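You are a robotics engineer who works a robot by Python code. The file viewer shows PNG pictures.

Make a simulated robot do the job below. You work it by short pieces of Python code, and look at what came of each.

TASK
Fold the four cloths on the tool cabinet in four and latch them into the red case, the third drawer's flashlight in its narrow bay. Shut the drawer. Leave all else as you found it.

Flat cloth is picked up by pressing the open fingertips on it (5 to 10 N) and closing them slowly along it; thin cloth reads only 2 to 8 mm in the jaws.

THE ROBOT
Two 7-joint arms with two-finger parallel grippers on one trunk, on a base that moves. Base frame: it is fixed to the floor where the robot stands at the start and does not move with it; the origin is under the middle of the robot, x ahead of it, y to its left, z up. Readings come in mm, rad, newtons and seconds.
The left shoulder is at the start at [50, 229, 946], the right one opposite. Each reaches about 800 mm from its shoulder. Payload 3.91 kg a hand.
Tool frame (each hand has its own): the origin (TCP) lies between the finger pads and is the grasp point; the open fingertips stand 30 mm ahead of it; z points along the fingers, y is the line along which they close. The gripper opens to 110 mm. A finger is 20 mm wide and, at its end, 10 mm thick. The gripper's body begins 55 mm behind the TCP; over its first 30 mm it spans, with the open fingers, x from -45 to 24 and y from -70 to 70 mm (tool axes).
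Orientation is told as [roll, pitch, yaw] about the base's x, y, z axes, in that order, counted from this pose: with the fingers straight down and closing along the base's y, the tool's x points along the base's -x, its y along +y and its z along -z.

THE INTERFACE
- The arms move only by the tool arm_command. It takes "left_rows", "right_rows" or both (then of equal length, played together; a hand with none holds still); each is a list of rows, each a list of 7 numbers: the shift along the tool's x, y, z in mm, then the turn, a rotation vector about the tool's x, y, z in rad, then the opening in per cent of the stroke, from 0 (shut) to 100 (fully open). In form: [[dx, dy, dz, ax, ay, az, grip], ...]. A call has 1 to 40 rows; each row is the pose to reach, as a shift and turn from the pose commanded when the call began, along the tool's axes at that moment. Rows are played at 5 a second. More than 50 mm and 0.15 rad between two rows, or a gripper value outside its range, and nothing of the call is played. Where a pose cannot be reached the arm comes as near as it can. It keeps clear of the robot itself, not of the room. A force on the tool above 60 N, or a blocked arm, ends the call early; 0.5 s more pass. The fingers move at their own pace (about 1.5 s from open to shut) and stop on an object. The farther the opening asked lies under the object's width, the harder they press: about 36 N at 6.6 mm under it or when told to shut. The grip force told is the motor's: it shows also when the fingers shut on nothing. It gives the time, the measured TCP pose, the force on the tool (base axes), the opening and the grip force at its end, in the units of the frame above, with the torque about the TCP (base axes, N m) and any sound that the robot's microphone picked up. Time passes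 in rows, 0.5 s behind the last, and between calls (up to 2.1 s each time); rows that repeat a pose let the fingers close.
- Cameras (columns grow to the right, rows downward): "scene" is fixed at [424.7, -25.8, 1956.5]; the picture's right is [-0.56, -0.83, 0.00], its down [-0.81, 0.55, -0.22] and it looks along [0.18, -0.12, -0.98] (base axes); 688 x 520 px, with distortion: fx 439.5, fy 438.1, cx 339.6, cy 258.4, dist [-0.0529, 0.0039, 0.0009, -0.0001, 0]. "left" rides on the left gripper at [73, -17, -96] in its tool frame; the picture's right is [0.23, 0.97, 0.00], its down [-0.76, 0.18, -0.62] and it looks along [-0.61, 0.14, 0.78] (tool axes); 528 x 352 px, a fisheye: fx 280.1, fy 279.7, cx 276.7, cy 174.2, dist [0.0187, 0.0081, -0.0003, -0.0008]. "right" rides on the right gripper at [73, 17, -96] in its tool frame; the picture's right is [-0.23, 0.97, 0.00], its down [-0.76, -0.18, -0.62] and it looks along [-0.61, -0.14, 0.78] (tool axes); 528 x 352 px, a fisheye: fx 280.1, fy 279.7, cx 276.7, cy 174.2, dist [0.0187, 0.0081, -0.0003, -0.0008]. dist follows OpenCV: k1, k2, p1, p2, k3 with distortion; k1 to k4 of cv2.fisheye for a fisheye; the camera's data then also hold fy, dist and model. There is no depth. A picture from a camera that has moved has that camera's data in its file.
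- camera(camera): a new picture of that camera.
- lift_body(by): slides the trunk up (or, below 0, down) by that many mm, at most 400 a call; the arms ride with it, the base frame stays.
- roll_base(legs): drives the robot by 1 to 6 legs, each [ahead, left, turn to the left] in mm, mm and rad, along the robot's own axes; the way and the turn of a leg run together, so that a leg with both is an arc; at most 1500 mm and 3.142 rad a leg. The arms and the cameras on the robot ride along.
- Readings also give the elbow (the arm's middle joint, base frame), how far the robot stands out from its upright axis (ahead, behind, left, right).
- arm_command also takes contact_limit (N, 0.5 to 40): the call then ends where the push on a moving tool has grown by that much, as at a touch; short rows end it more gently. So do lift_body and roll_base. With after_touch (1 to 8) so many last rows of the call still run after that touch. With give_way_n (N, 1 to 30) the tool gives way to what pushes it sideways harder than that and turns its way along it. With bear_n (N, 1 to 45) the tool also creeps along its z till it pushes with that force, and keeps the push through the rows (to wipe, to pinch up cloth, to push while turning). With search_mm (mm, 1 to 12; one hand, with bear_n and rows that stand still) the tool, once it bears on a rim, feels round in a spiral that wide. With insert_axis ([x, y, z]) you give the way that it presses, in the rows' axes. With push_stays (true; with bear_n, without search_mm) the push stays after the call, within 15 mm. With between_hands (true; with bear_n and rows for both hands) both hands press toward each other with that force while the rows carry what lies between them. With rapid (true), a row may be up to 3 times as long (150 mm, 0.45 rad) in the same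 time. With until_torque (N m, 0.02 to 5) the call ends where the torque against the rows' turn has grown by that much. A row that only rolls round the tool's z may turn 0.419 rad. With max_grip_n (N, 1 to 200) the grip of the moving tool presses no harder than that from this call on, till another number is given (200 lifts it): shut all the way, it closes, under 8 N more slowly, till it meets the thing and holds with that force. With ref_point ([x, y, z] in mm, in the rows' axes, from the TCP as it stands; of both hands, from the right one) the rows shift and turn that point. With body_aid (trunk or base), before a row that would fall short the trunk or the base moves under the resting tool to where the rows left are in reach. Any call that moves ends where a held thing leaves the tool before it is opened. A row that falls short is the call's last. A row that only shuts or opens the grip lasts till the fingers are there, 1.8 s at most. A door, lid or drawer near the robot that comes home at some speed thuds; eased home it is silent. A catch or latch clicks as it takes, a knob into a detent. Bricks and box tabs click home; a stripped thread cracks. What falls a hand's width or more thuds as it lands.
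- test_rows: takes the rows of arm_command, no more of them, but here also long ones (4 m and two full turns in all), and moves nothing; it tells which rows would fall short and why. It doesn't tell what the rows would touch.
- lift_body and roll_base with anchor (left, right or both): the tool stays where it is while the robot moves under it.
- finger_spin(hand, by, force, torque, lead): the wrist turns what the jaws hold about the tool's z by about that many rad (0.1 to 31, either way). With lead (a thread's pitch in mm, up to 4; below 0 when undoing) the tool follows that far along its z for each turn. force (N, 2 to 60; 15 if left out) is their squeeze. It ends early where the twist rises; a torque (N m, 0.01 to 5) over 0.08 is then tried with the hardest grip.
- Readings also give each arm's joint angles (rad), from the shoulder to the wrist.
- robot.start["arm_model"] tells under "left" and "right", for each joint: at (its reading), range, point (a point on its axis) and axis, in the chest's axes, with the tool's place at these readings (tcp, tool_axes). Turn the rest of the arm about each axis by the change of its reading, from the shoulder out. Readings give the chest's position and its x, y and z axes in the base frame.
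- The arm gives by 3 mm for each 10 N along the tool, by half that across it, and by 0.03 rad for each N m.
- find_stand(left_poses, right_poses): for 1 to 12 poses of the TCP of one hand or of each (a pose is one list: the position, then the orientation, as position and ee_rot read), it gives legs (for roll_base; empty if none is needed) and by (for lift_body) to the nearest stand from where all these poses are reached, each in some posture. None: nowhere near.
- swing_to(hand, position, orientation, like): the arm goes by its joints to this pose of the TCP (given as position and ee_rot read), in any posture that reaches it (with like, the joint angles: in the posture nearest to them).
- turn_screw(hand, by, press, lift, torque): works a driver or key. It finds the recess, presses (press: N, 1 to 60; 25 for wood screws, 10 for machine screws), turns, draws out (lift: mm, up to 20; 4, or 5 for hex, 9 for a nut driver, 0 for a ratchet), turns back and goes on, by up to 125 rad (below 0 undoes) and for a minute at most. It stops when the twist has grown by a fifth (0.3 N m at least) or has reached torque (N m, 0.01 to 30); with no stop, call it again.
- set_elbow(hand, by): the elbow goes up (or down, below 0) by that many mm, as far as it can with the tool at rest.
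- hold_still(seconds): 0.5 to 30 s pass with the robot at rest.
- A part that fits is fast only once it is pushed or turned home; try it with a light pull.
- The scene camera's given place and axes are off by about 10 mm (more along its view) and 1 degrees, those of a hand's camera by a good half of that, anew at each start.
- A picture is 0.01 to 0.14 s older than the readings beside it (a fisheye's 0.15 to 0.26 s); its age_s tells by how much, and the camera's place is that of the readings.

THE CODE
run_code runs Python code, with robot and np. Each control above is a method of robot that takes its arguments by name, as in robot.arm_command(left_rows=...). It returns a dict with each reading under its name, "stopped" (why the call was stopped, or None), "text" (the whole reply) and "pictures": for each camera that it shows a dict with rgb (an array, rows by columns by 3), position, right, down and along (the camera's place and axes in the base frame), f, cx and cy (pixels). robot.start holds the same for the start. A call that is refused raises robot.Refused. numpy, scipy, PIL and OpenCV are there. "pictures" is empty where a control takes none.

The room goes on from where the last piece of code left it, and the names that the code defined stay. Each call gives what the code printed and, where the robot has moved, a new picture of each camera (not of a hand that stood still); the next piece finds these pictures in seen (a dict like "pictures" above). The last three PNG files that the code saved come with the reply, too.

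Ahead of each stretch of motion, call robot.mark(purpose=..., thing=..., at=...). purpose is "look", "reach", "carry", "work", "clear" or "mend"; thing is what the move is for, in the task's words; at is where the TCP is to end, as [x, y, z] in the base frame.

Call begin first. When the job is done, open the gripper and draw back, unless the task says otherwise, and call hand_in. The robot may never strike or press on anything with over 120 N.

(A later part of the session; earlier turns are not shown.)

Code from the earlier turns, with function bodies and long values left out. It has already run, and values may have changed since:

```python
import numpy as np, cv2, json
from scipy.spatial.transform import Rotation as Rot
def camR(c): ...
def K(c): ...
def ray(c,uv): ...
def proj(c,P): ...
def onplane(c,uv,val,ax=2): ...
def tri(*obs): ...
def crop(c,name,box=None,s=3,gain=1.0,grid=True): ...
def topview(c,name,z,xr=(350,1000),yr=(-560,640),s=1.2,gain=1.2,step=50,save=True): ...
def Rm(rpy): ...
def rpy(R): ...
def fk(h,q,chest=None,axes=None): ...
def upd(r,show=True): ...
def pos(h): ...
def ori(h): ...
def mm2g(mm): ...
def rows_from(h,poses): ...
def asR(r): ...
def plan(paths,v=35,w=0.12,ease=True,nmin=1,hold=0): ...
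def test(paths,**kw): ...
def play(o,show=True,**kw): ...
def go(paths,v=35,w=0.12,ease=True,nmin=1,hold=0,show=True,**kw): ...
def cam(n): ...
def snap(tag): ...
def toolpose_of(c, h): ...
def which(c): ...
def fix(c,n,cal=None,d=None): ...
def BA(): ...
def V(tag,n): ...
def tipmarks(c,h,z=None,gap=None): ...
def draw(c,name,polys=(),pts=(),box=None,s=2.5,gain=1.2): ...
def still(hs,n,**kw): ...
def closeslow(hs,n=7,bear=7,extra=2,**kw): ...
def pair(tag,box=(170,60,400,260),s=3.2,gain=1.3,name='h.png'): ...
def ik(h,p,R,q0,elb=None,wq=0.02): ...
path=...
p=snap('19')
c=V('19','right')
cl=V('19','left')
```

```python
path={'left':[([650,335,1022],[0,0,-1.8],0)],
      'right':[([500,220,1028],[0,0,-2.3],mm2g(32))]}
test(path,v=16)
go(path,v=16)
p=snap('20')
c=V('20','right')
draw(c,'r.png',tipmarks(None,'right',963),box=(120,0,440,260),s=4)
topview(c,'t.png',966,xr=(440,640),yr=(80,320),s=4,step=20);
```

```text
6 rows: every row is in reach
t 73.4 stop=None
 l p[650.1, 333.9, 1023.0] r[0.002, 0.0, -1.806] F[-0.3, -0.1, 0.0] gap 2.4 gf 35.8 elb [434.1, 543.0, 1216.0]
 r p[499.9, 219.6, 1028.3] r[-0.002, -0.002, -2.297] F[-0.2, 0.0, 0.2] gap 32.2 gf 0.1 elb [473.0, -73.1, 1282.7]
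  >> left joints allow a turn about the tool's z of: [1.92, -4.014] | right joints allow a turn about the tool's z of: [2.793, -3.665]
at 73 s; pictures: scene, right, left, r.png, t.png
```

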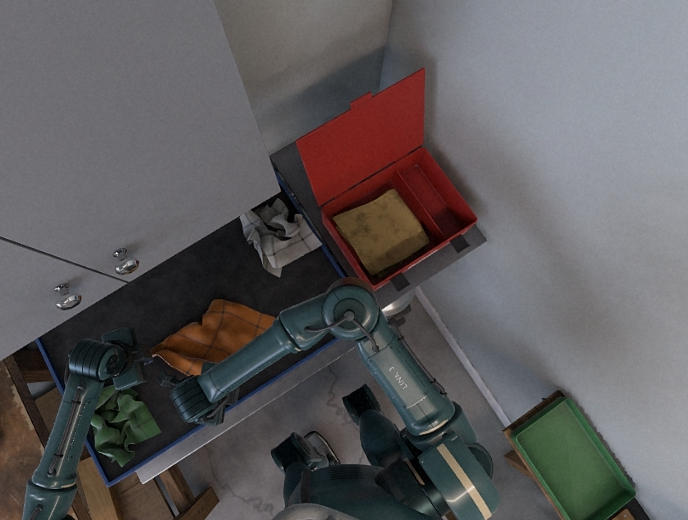

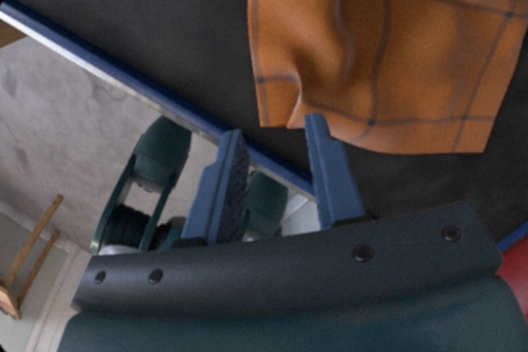

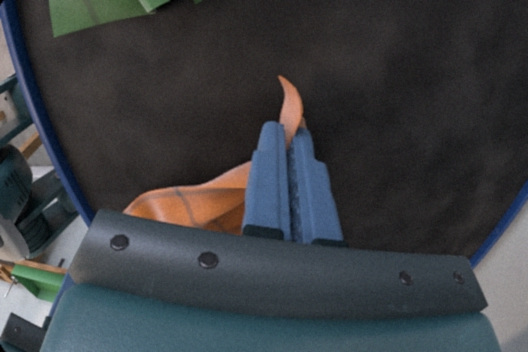

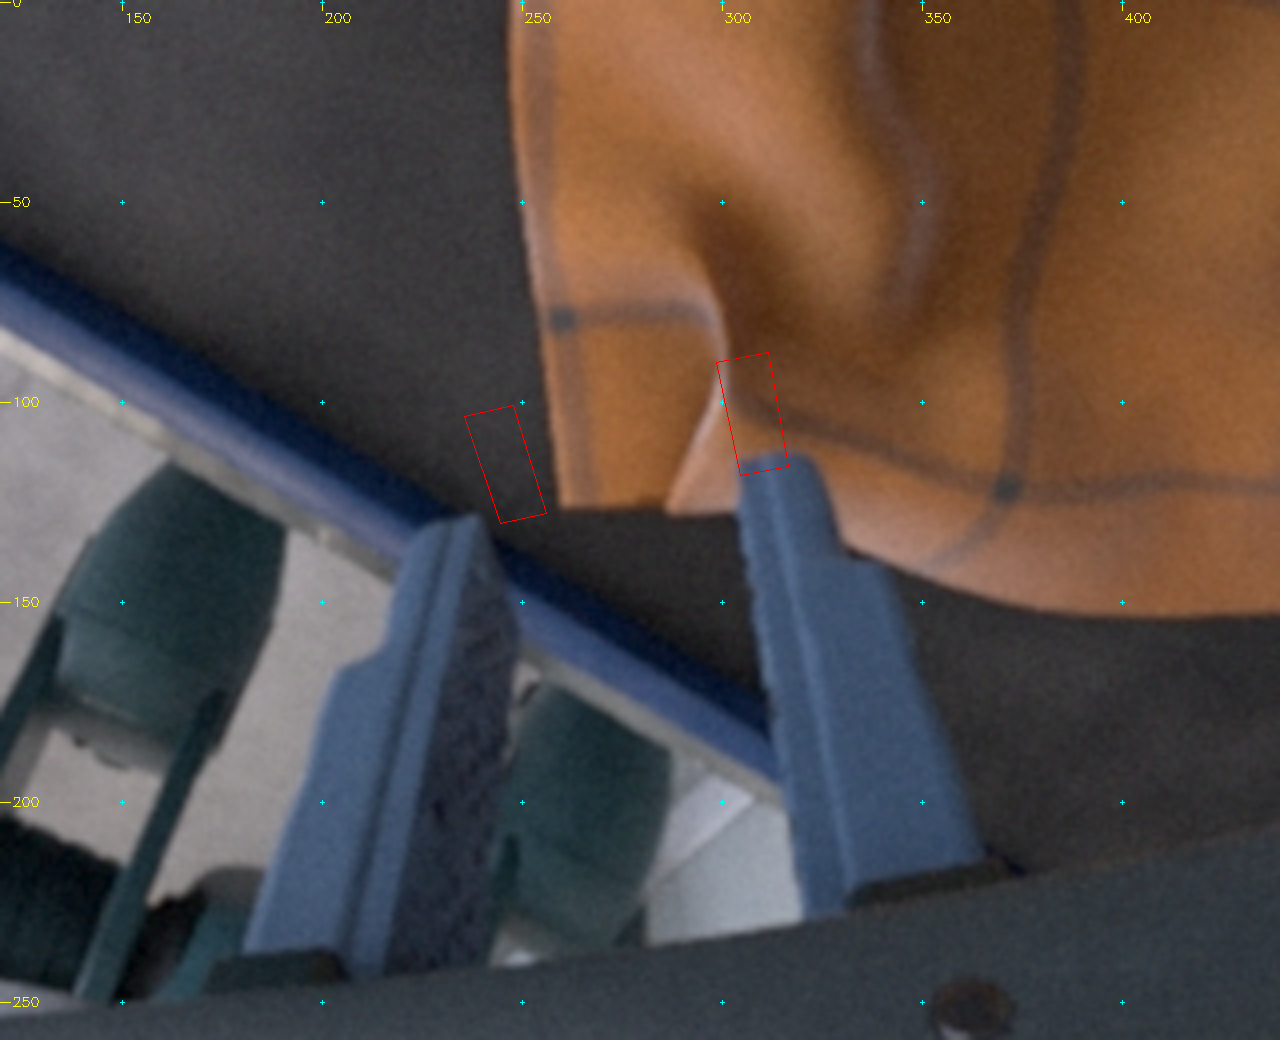

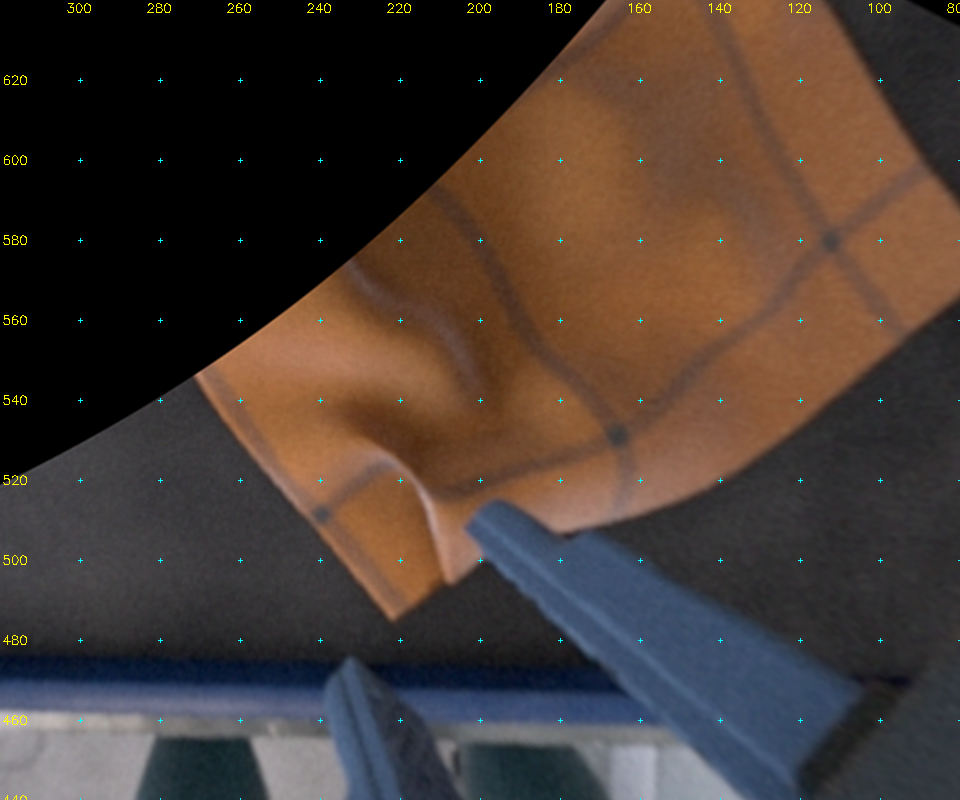

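```python
def avgcam(n,k=4):
    cs=[cam(n) for i in range(k)];c=dict(cs[0]);c['rgb']=np.mean([x['rgb'] for x in cs],0).round().astype(np.uint8);return c
cl=avgcam('left');cr=avgcam('right')
crop(cl,'l.png',box=(110,60,330,240),s=6,gain=1.1,grid=False)
crop(cr,'r.png',box=(225,0,385,160),s=7,gain=1.3,grid=False)
topview(V('17','scene'),'t.png',965,xr=(430,670),yr=(-40,280),s=4,step=50,gain=1.5);
```

```text
at 73 s; pictures: l.png, r.png, t.png
```

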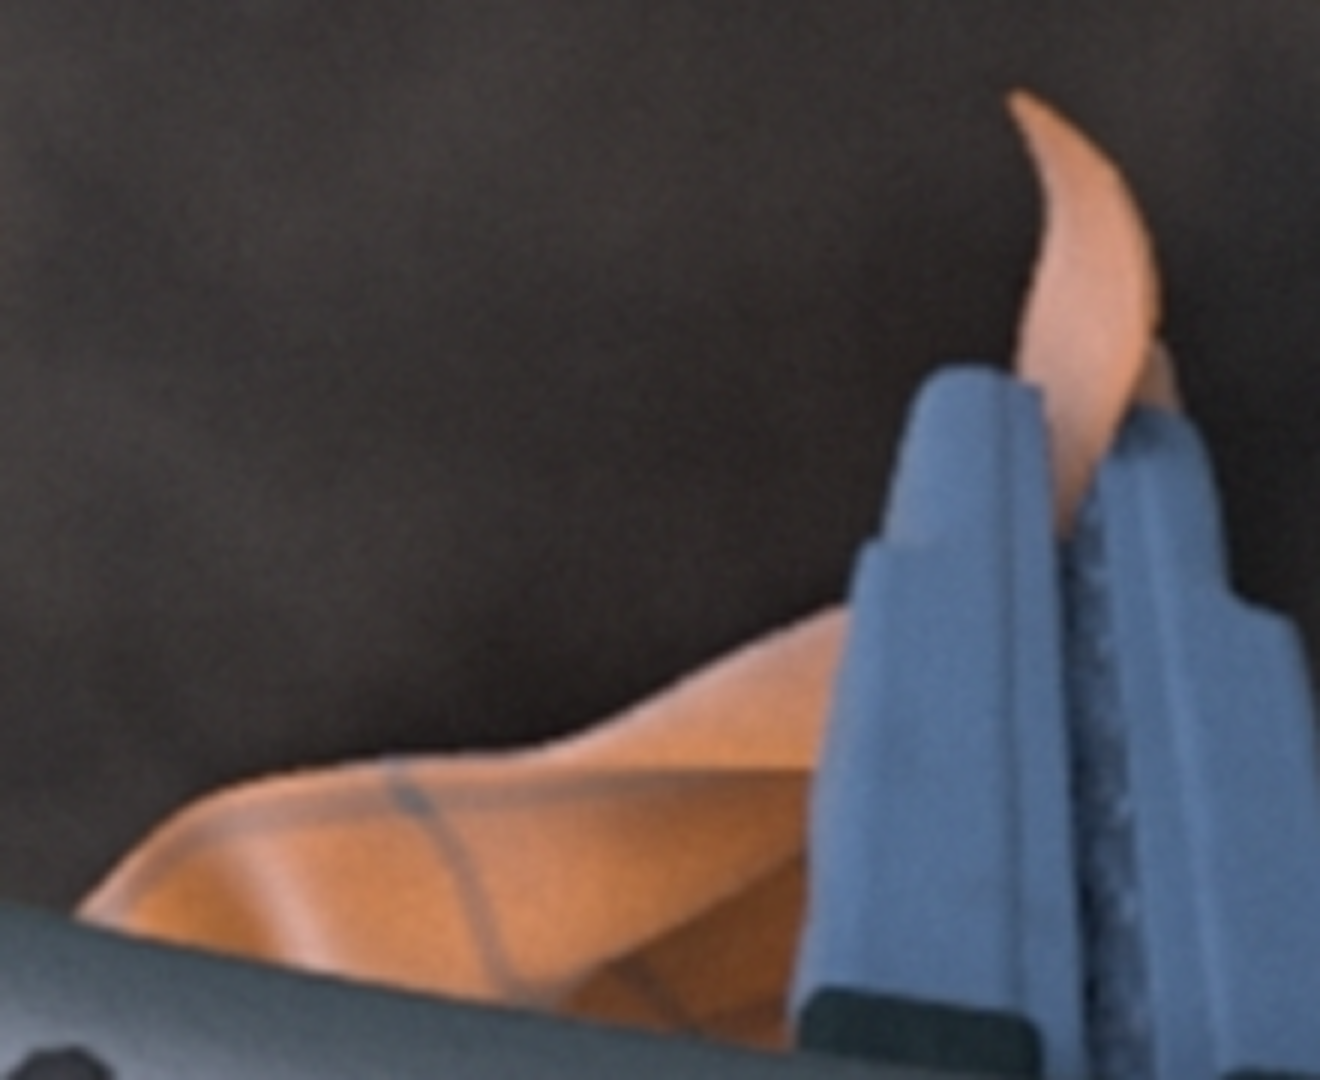

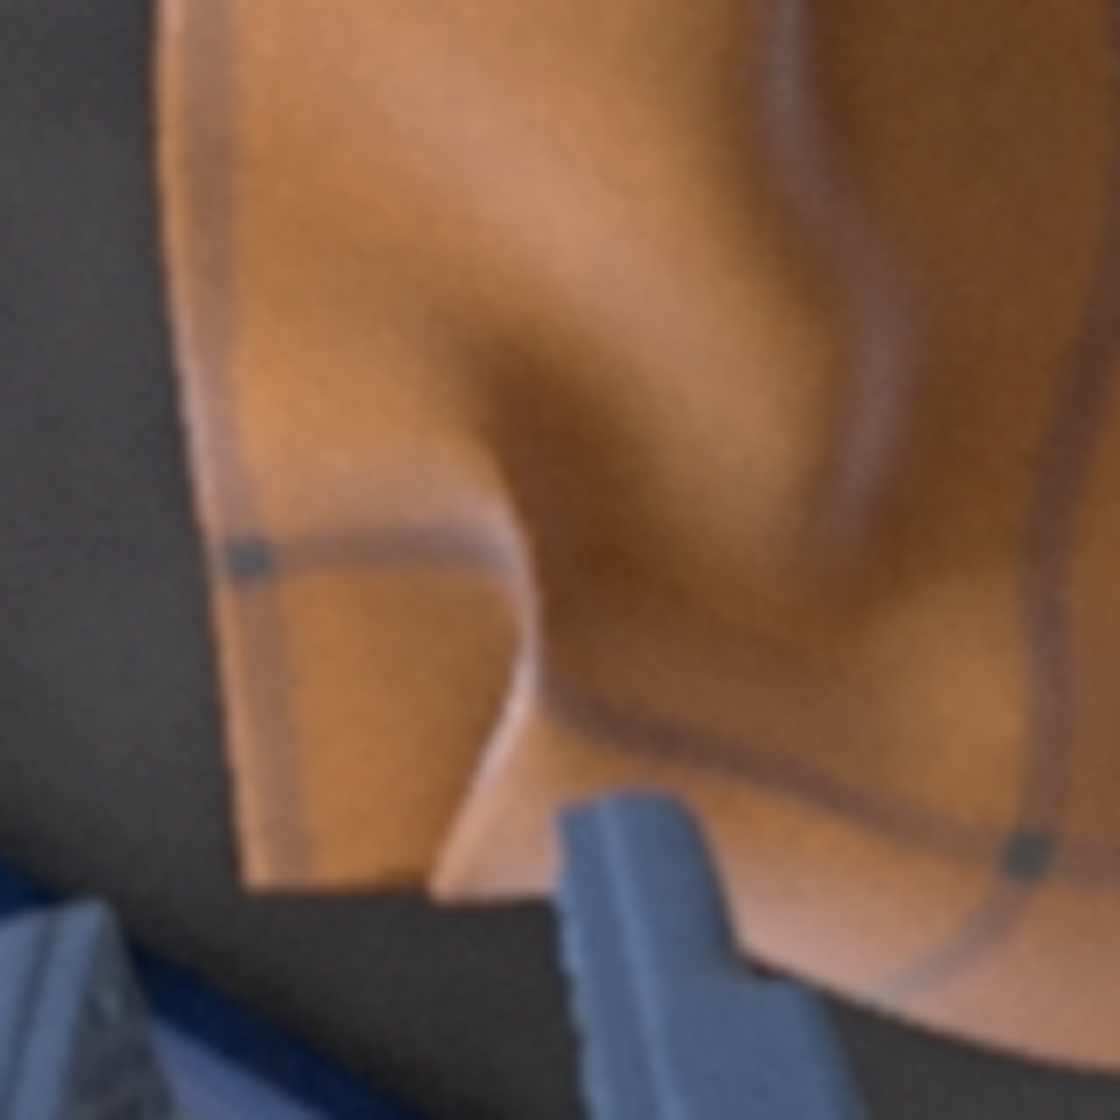

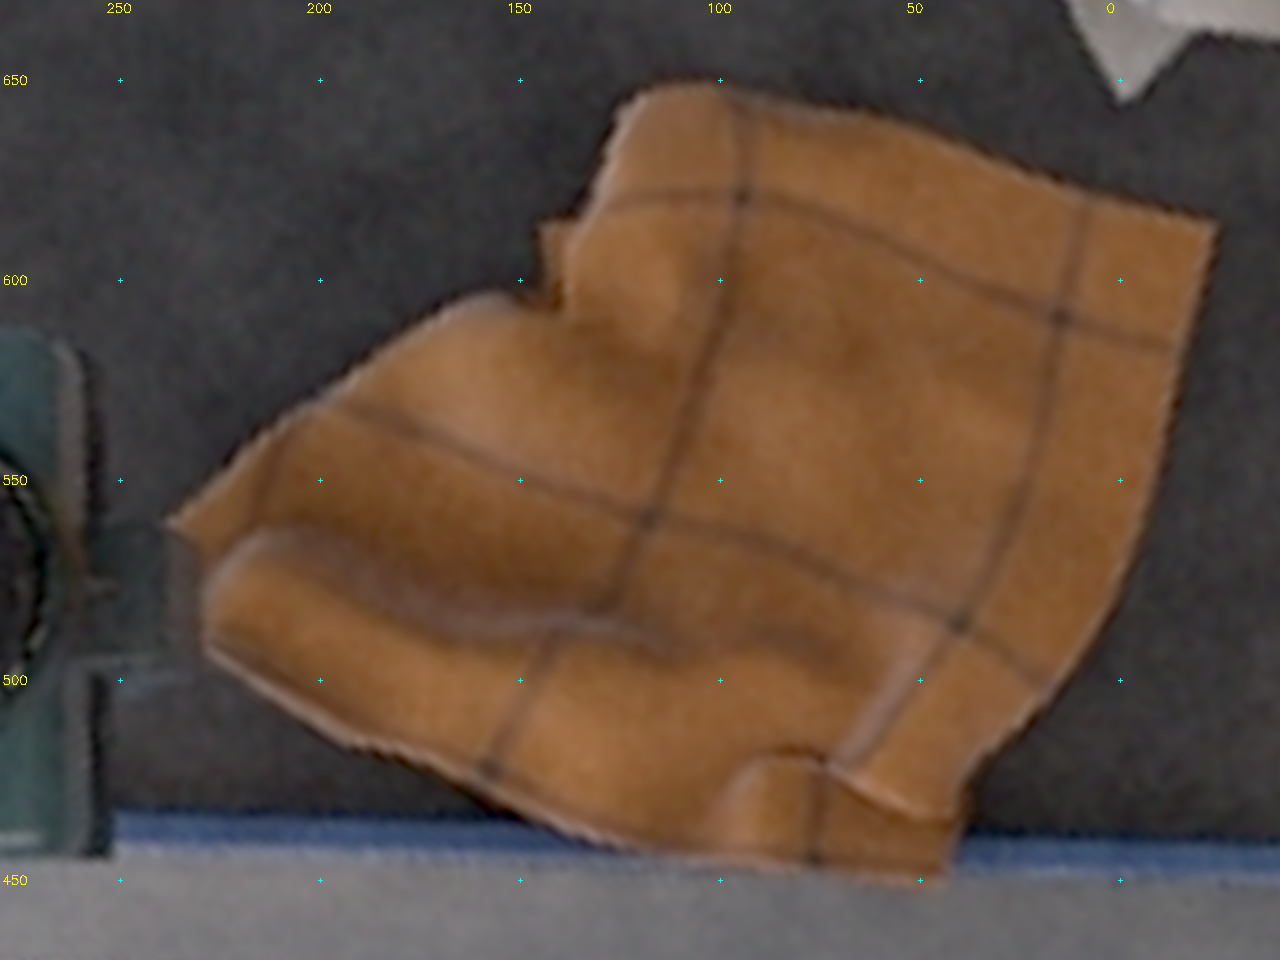

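```python
go({'right':[([514,222,995],[0,0,-2.42],None)]},v=13,nmin=3)
robot.mark(purpose='work',thing='pinch the second corner of the orange cloth',at=[514,222,991])
still(['right'],3,bear_n=7)
r=closeslow(['right'],n=4,bear=7,extra=1)
p=snap('21')
crop(p['right'],'r.png',box=(120,0,440,260),s=4,gain=1.2)
```

```text
t 74.7 stop=None
 l p[649.9, 334.0, 1023.0] r[0.002, 0.002, -1.805] F[-0.3, -0.1, 0.1] gap 2.4 gf 36.3 elb [434.1, 543.0, 1216.0]
 r p[513.7, 222.2, 995.4] r[-0.004, 0.004, -2.423] F[-0.1, 0.1, 0.2] gap 32.2 gf 0.1 elb [475.8, -66.0, 1265.0]
  >> right joints allow a turn about the tool's z of: [2.269, -3.665]
t 75.7 stop=None
 l p[649.6, 333.8, 1023.3] r[0.004, 0.002, -1.805] F[-0.2, -0.1, 0.1] gap 2.4 gf 35.7 elb [434.0, 543.1, 1217.0]
 r p[514.2, 221.9, 990.5] r[-0.004, 0.005, -2.421] F[-0.2, -0.8, 6.8] gap 32.2 gf 0.0 elb [476.8, -66.0, 1261.9]
  >> right joints allow a turn about the tool's z of: [2.269, -3.665]
t 77.7 stop=None
 l p[649.6, 334.0, 1023.2] r[0.004, 0.002, -1.805] F[-0.4, -0.1, -0.1] gap 2.4 gf 36.0 elb [434.1, 542.7, 1216.0]
 r p[514.0, 222.5, 991.0] r[-0.003, 0.007, -2.421] F[-0.4, 0.7, 7.0] gap 2.4 gf 35.9 elb [477.2, -66.0, 1263.0]
  >> right joints allow a turn about the tool's z of: [2.269, -3.665]
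at 78 s; pictures: scene, right, r.png
```

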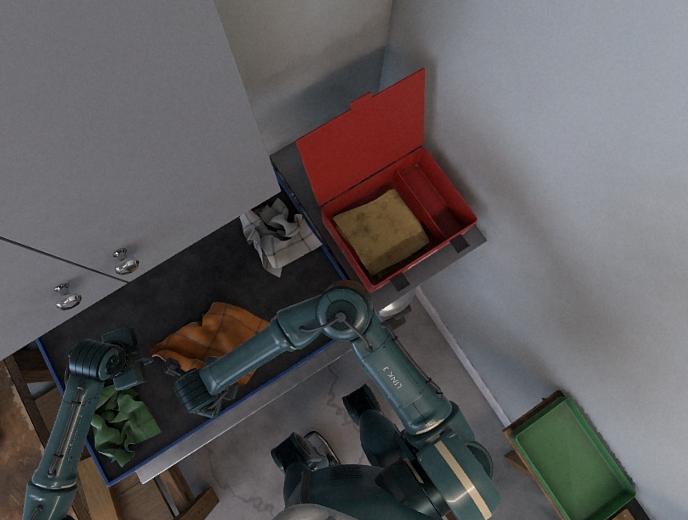

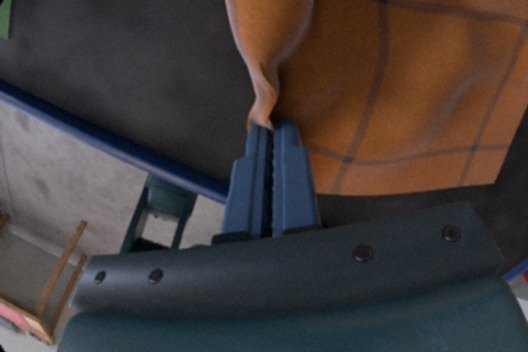

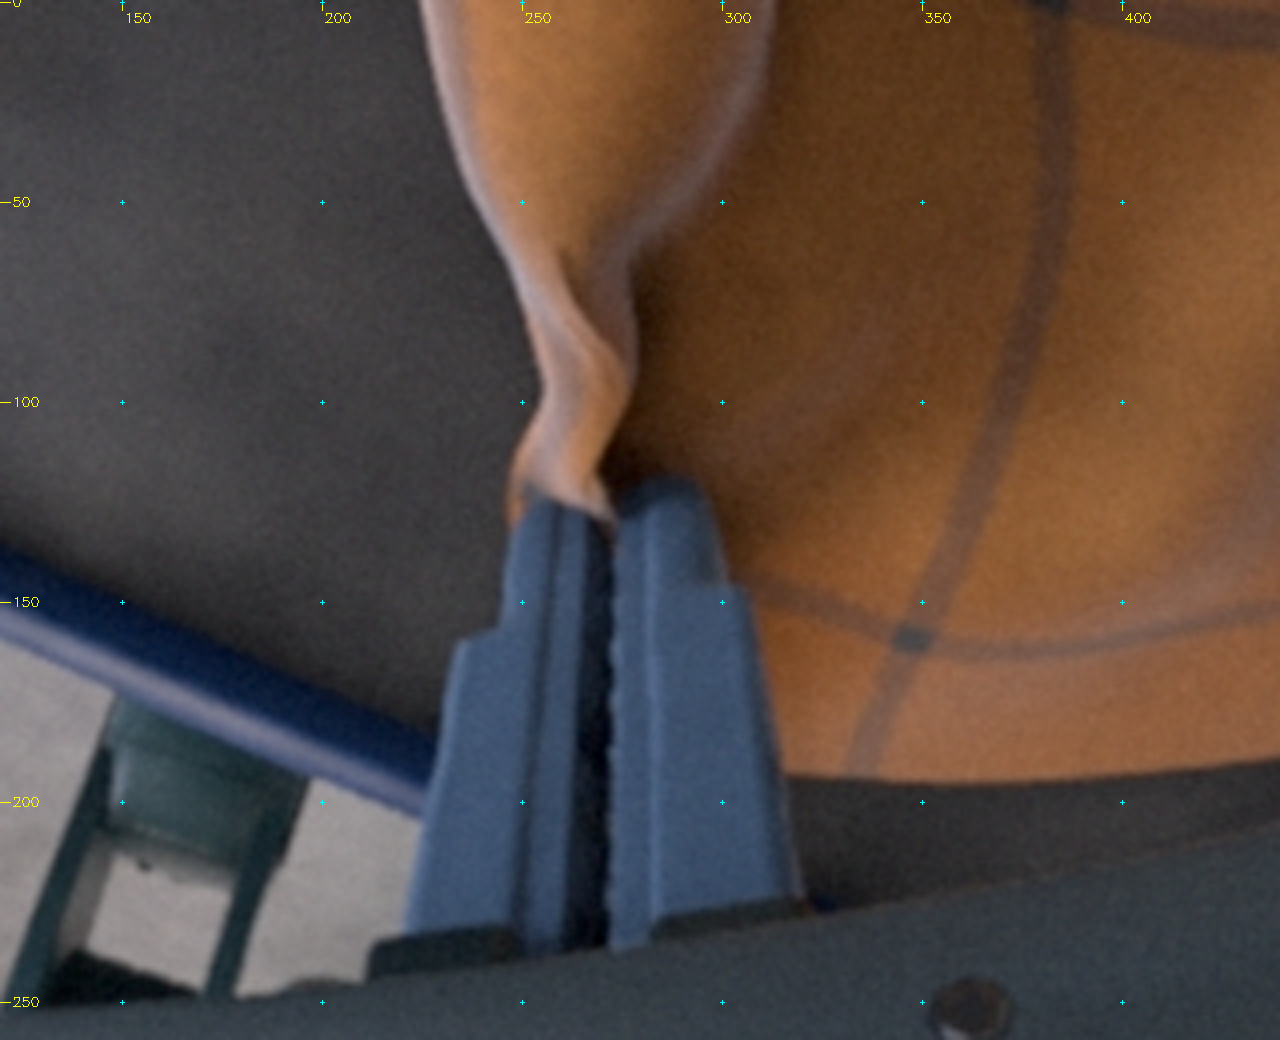

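```python
def RT(yaw,tilt=0.,side=0.):
    # tilt>0: fingers point forward (+x); side>0: fingers point left (+y)
    return Rot.from_euler('x',side).as_matrix()@Rot.from_euler('y',-tilt).as_matrix()@Rm([0,0,yaw])
robot.mark(purpose='work',thing='hang the orange cloth out by two corners',at=[615,110,1235])
path={'left':[([645,328,1060],RT(-1.78,0.05),0),([628,308,1140],RT(-1.68,0.22),0),([617,291,1235],RT(-1.59,0.38),0)],
      'right':[([524,196,1045],RT(-2.3,0.05),0),([572,136,1135],RT(-1.88,0.22),0),([613,109,1235],RT(-1.59,0.38),0)]}
test(path,v=24)
go(path,v=24)
p=snap('22')
pair('22',box=(0,0,528,352),s=1.45)
crop(p['scene'],'s.png',box=(80,220,360,480),s=4,gain=1.3)
```

```text
14 rows: every row is in reach
t 81.0 stop=None
 l p[617.2, 291.2, 1235.1] r[0.382, 0.005, -1.594] F[-0.2, -0.4, 0.0] gap 2.4 gf 36.2 elb [412.1, 542.1, 1315.1]
 r p[612.6, 109.0, 1232.1] r[0.379, 0.005, -1.597] F[0.0, 0.5, 0.0] gap 2.4 gf 36.2 elb [426.9, -164.0, 1361.9]
  >> left joints allow a turn about the tool's z of: [2.443, -3.491] | right joints allow a turn about the tool's z of: [3.665, -2.618]
at 82 s; pictures: scene, right, left, h.png, s.png
```

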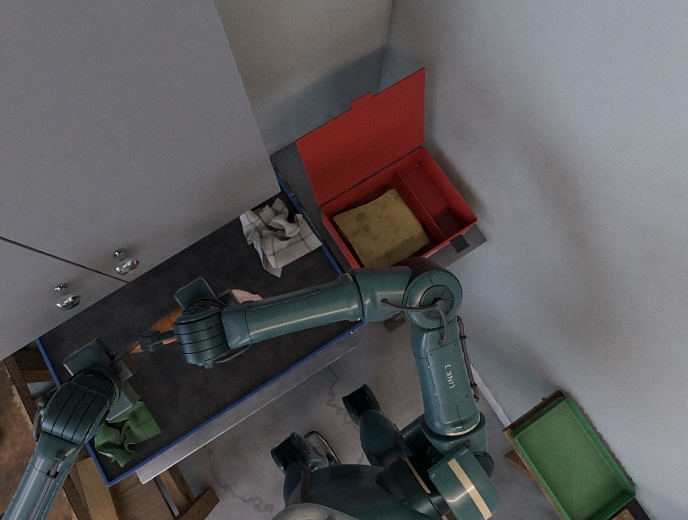

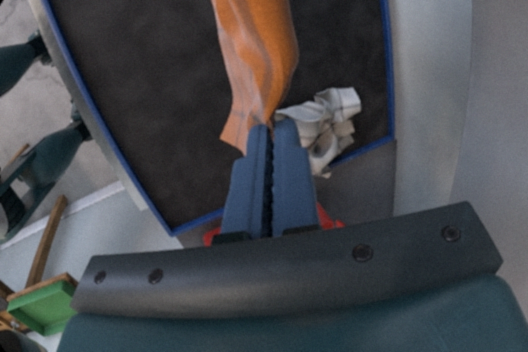

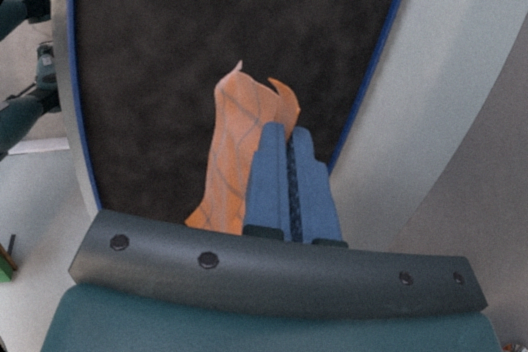

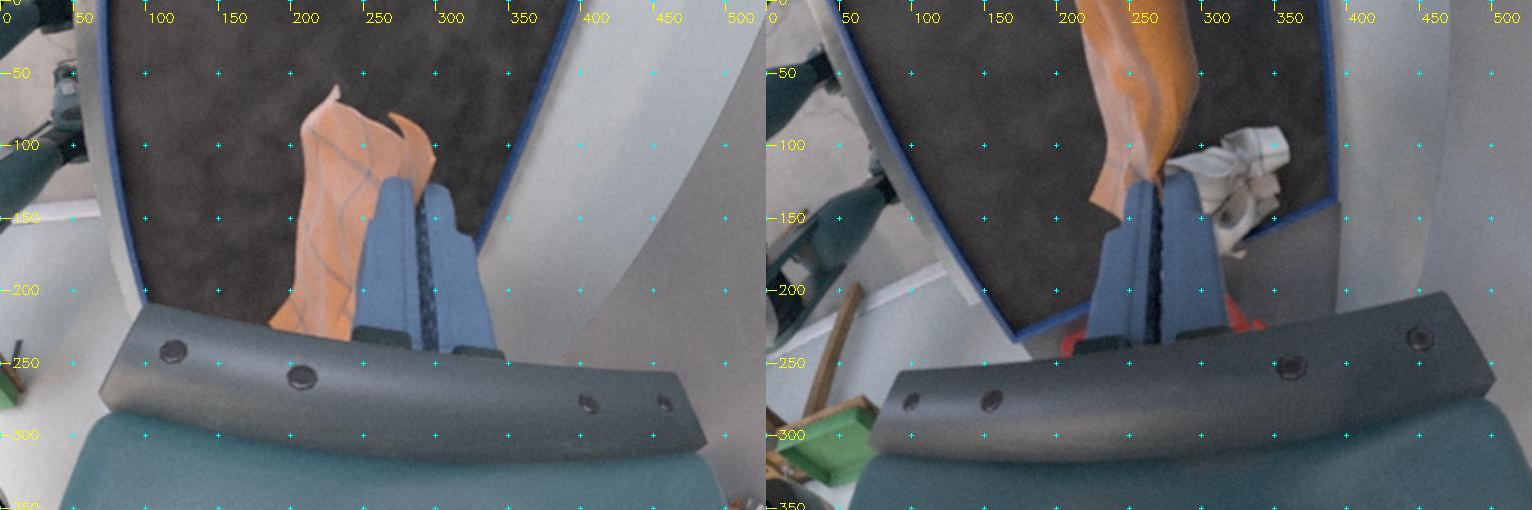

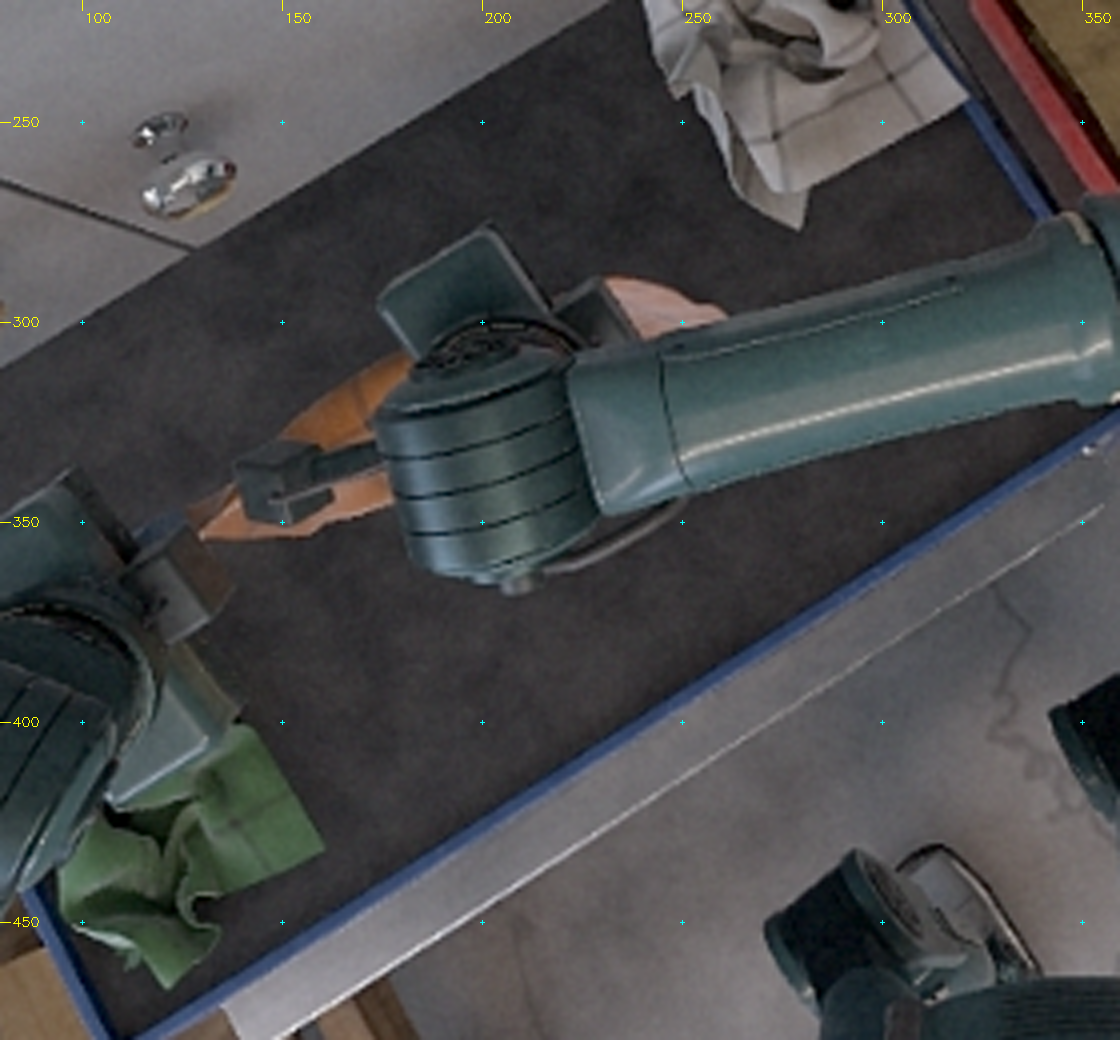

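```python
cl=avgcam('left');cr=avgcam('right')
crop(cl,'l.png',box=(160,45,330,245),s=6,gain=1.0)
crop(cr,'r.png',box=(190,0,360,190),s=6,gain=1.0)
cl=fix(cl,'left');cr=fix(cr,'right')
for X in (920,940):
    print([onplane(cl,uv,X,0) for uv in[(525,32),(470,140),(410,215)]],[onplane(cr,uv,X,0) for uv in[(470,5),(467,100),(453,195)]])
print('back rim',[onplane(cl,uv,968) for uv in[(398,3),(335,165)]],[onplane(cr,uv,968) for uv in[(388,3),(395,137)]])
```

```text
[array([ 920.   ,  416.336, 1174.772]), array([ 920.   ,  261.742, 1173.784]), array([ 920.   ,  104.413, 1158.342])] [array([ 920.   ,  131.014, 1116.644]), array([ 920.   ,    0.696, 1116.985]), array([ 920.   , -181.143, 1119.607])]
[array([ 940.   ,  419.09 , 1166.792]), array([ 940.   ,  255.812, 1165.749]), array([ 940.   ,   89.645, 1149.439])] [array([ 940.   ,  127.839, 1103.515]), array([ 940.   ,  -10.54 , 1103.877]), array([ 940.   , -203.626, 1106.661])]
back rim [array([911.084, 387.333, 968.   ]), array([903.16 ,  56.694, 968.   ])] [array([913.892, 122.595, 968.   ]), array([ 907.743, -131.534,  968.   ])]
at 82 s; pictures: l.png, r.png
```

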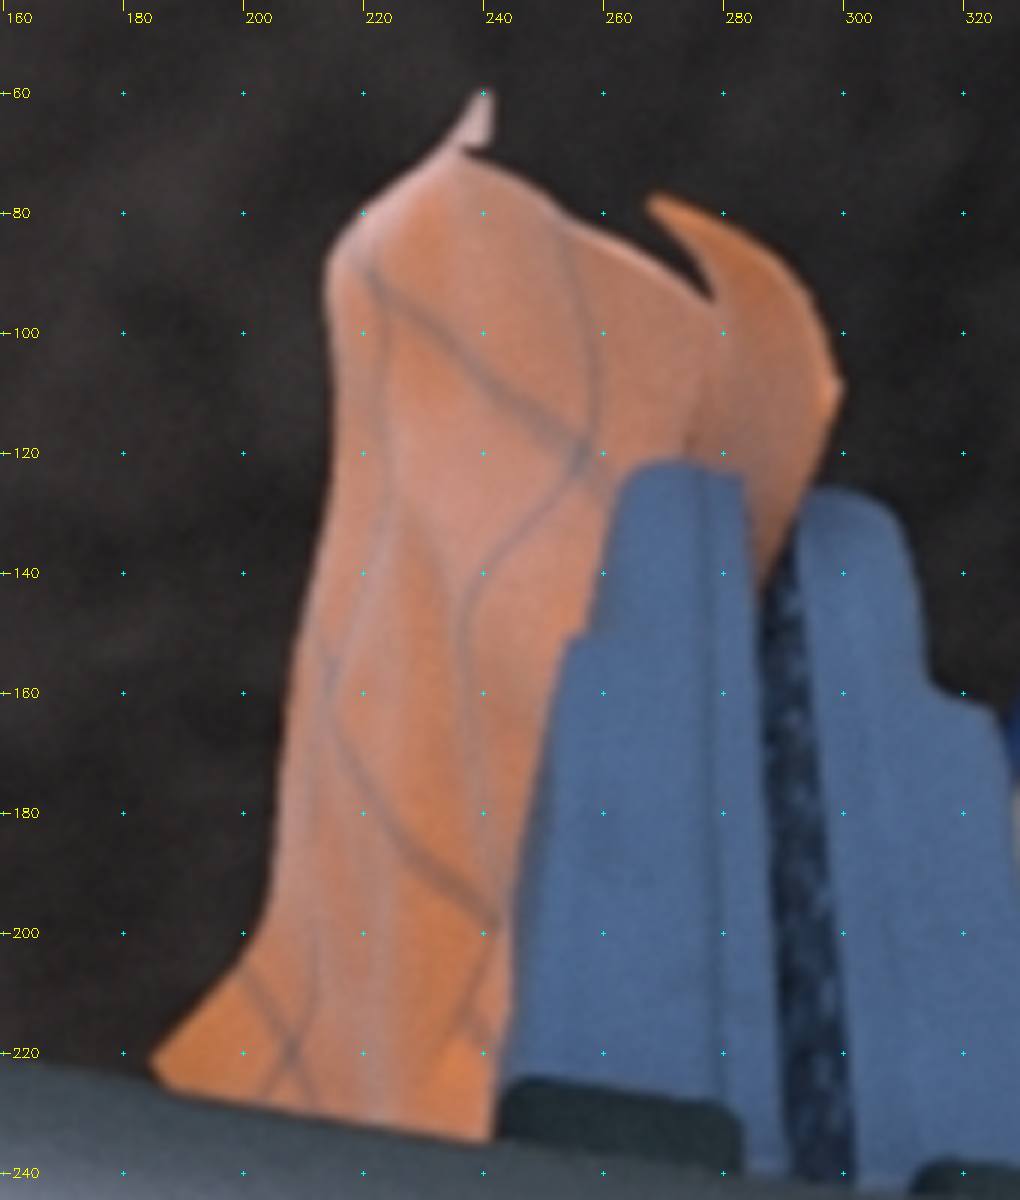

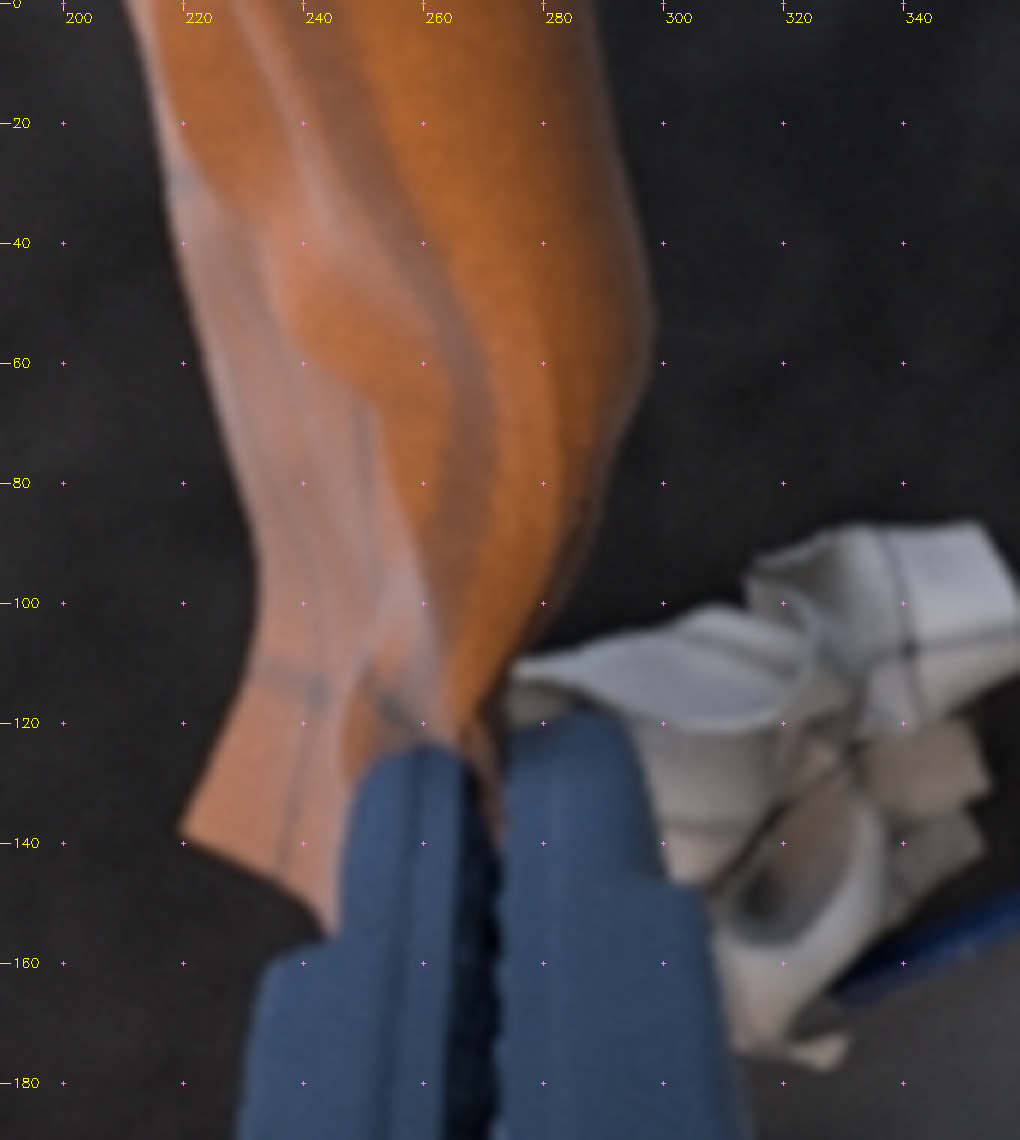

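```python
print(tri((cl,(184.5,222)),(cr,(219.5,138.5))), tri((cl,(208,220)),(cr,(241,115))))
print(cl['position'],cr['position'])
for z in (960,980,1000,1020): print(z,onplane(cl,(240,60),z))
```

```text
(array([ 596. ,   44.3, 1047.1]), [2.0, 2.0]) (array([ 625.3,   71. , 1071.6]), [1.4, 1.4])
[ 563.971  367.306 1316.813] [ 596.673  182.34  1328.887]
960 [677.618 255.208 960.   ]
980 [671.248 261.492 980.   ]
1000 [ 664.878  267.775 1000.   ]
1020 [ 658.508  274.058 1020.   ]
at 82 s; pictures: none, as the robot has not moved
```

```python
robot.mark(purpose='work',thing='spread the orange cloth flat on the cabinet',at=[478,109,1035])
W=[(622,1200),(592,1140),(540,1080),(480,1036)]
path={'left':[([x+2,291,z],None,0) for x,z in W],'right':[([x-2,109,z],None,0) for x,z in W]}
test(path,v=20)
go(path,v=20)
p=snap('23')
topview(V('23','scene'),'t.png',962,xr=(400,760),yr=(-50,450),s=3);
pair('23',box=(0,0,528,352),s=1.45)
```

```text
15 rows: every row is in reach
t 85.7 stop=None
 l p[481.5, 290.8, 1035.7] r[0.379, 0.013, -1.593] F[-0.2, -0.3, 0.2] gap 2.4 gf 36.3 elb [396.9, 589.7, 1231.0]
 r p[478.3, 107.7, 1036.1] r[0.375, 0.005, -1.597] F[-0.3, 0.4, 0.2] gap 2.4 gf 36.1 elb [449.9, -174.2, 1305.1]
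  >> left joints allow a turn about the tool's z of: [3.142, -3.142] | right joints allow a turn about the tool's z of: [2.793, -3.316]
at 86 s; pictures: scene, right, left, t.png, h.png
```

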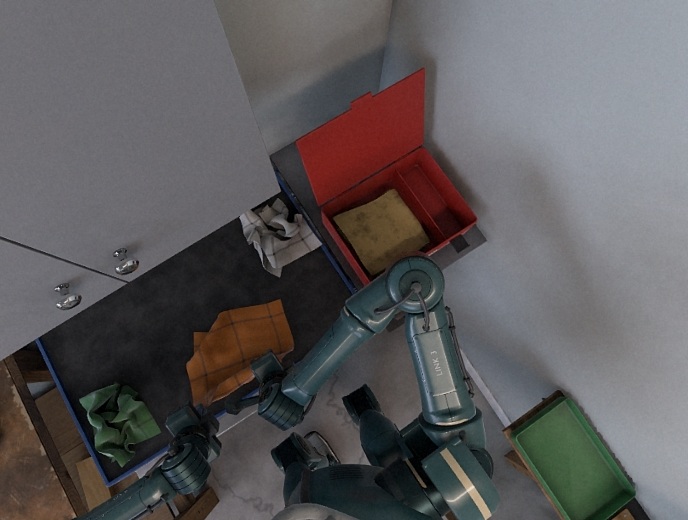

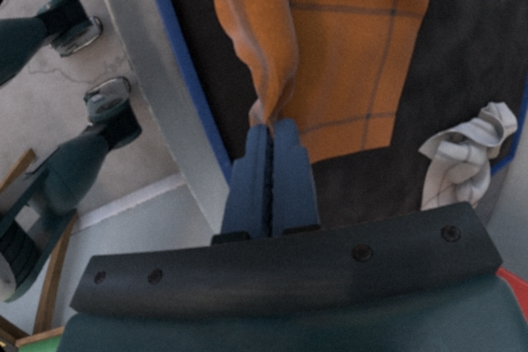

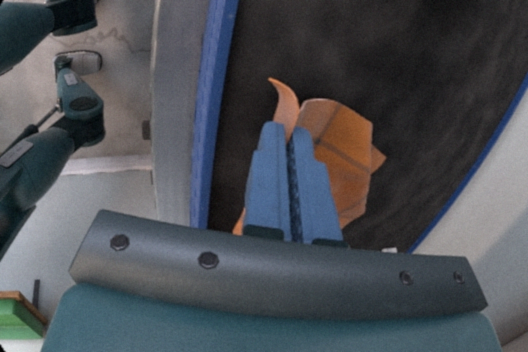

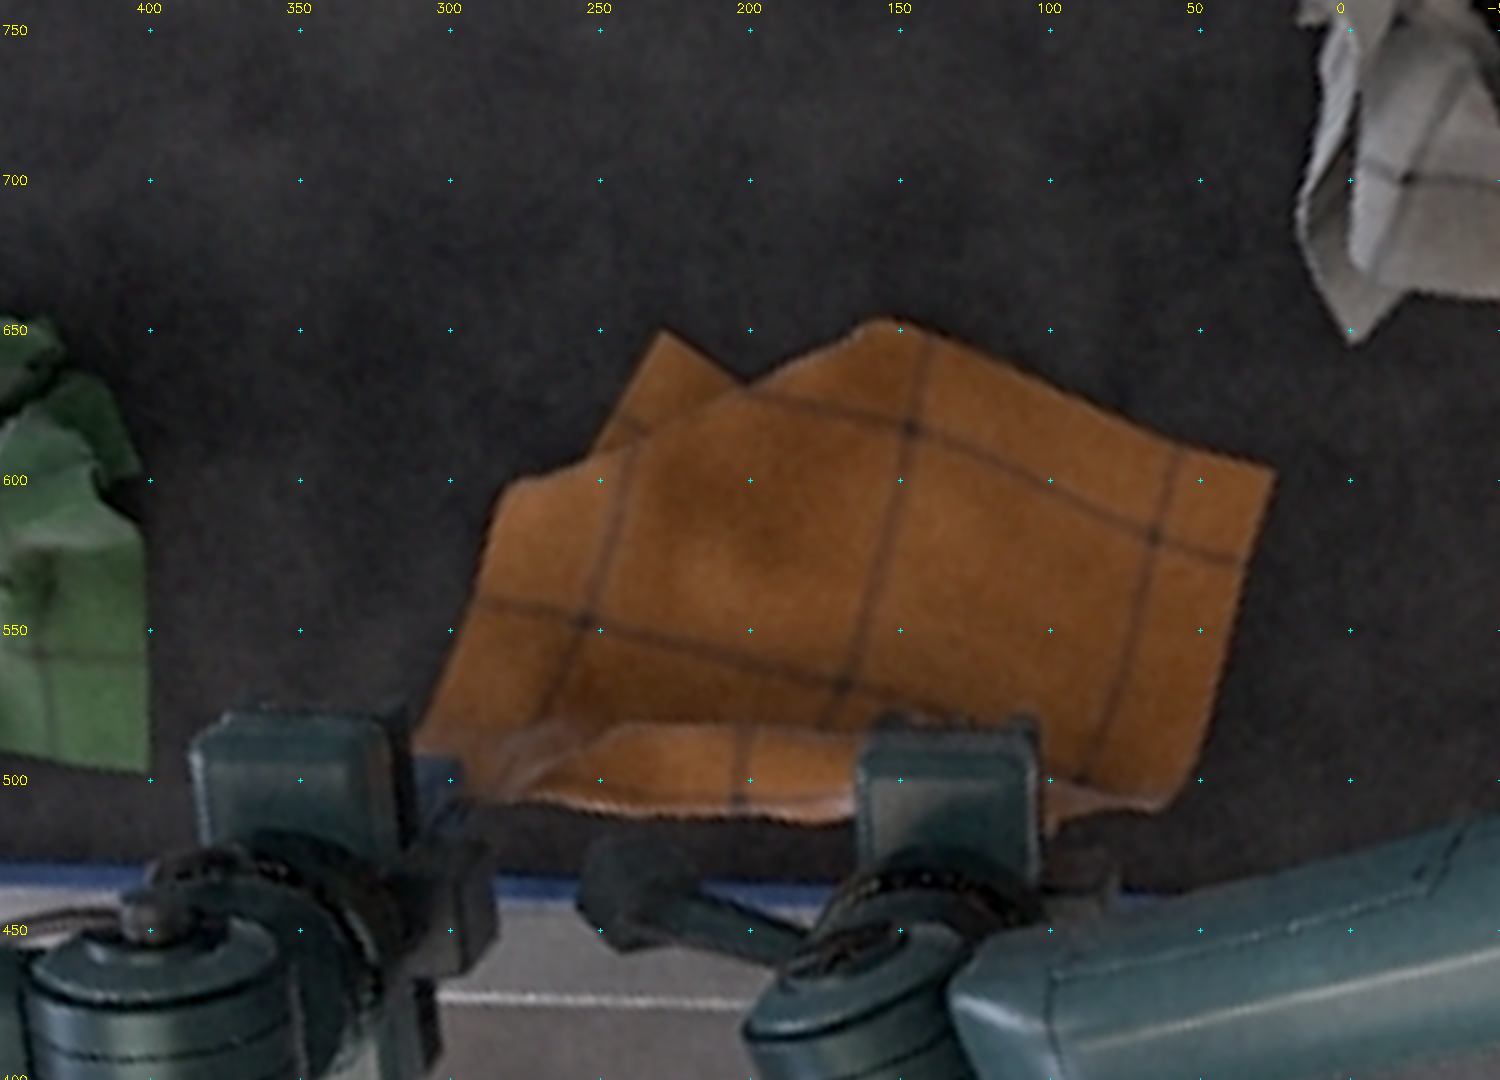

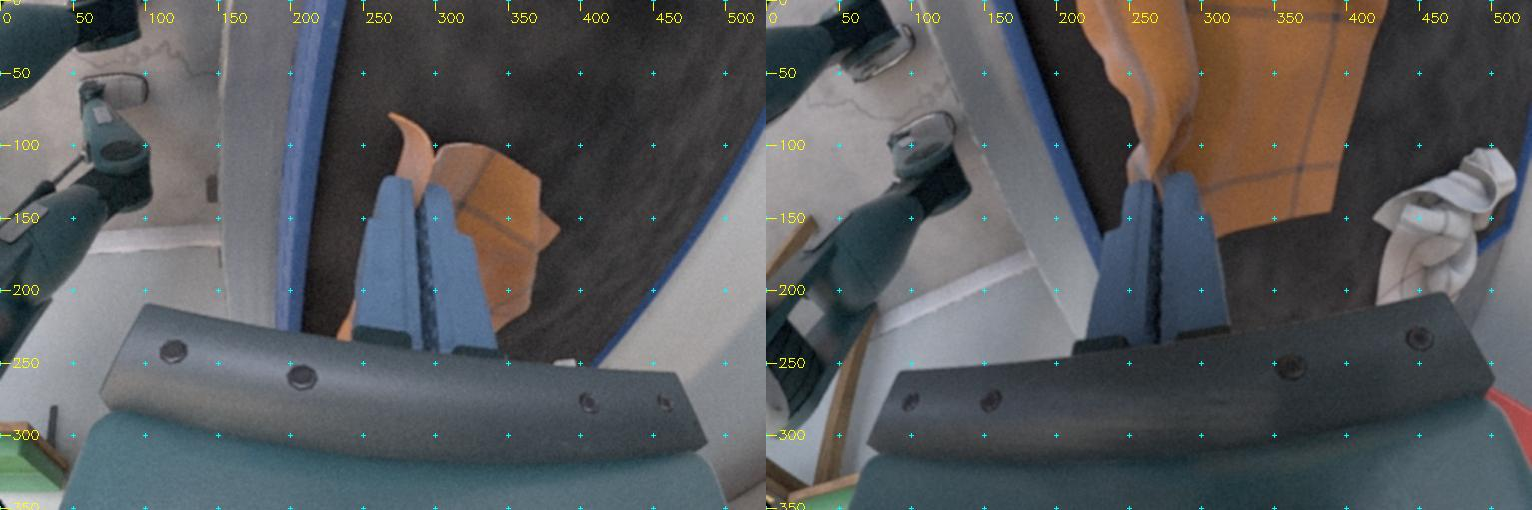

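```python
robot.mark(purpose='mend',thing='pull the pleat out of the orange cloth',at=[410,283,1022])
path={'left':[([408,280,1022],RT(-1.35,0.3),0)],'right':[([460,106,1020],RT(-1.35,0.3),0)]}
test(path,v=14)
go(path,v=14)
p=snap('24')
topview(V('24','scene'),'t.png',962,xr=(380,740),yr=(-50,450),s=3);
```

```text
7 rows: left hand would fall short: row 5, 6, 7 (row 5: joint 4 at its end (1 is at the shoulder); short by 15.0 mm and 0.052 rad; the last pose is in reach with the trunk moved by -100.0 mm; with body_aid the robot looks for a place from which the rows are in reach)
t 87.7 stop=None
 l p[437.0, 283.2, 1027.4] r[0.323, -0.04, -1.442] F[0.0, -0.2, 0.1] gap 2.4 gf 36.0 elb [405.1, 581.8, 1224.2]
 r p[463.3, 107.0, 1023.0] r[0.316, -0.056, -1.407] F[0.0, 0.3, 0.3] gap 2.4 gf 37.1 elb [452.0, -173.0, 1300.0]
  >> left hand out of reach, approached as far as the arm can: row 5 (row 5: joint 4 at its end (1 is at the shoulder); short by 15.0 mm and 0.052 rad) | left joints allow a turn about the tool's z of: [3.316, -2.793] | right joints allow a turn about the tool's z of: [2.967, -3.142]
at 88 s; pictures: scene, right, left, t.png
```

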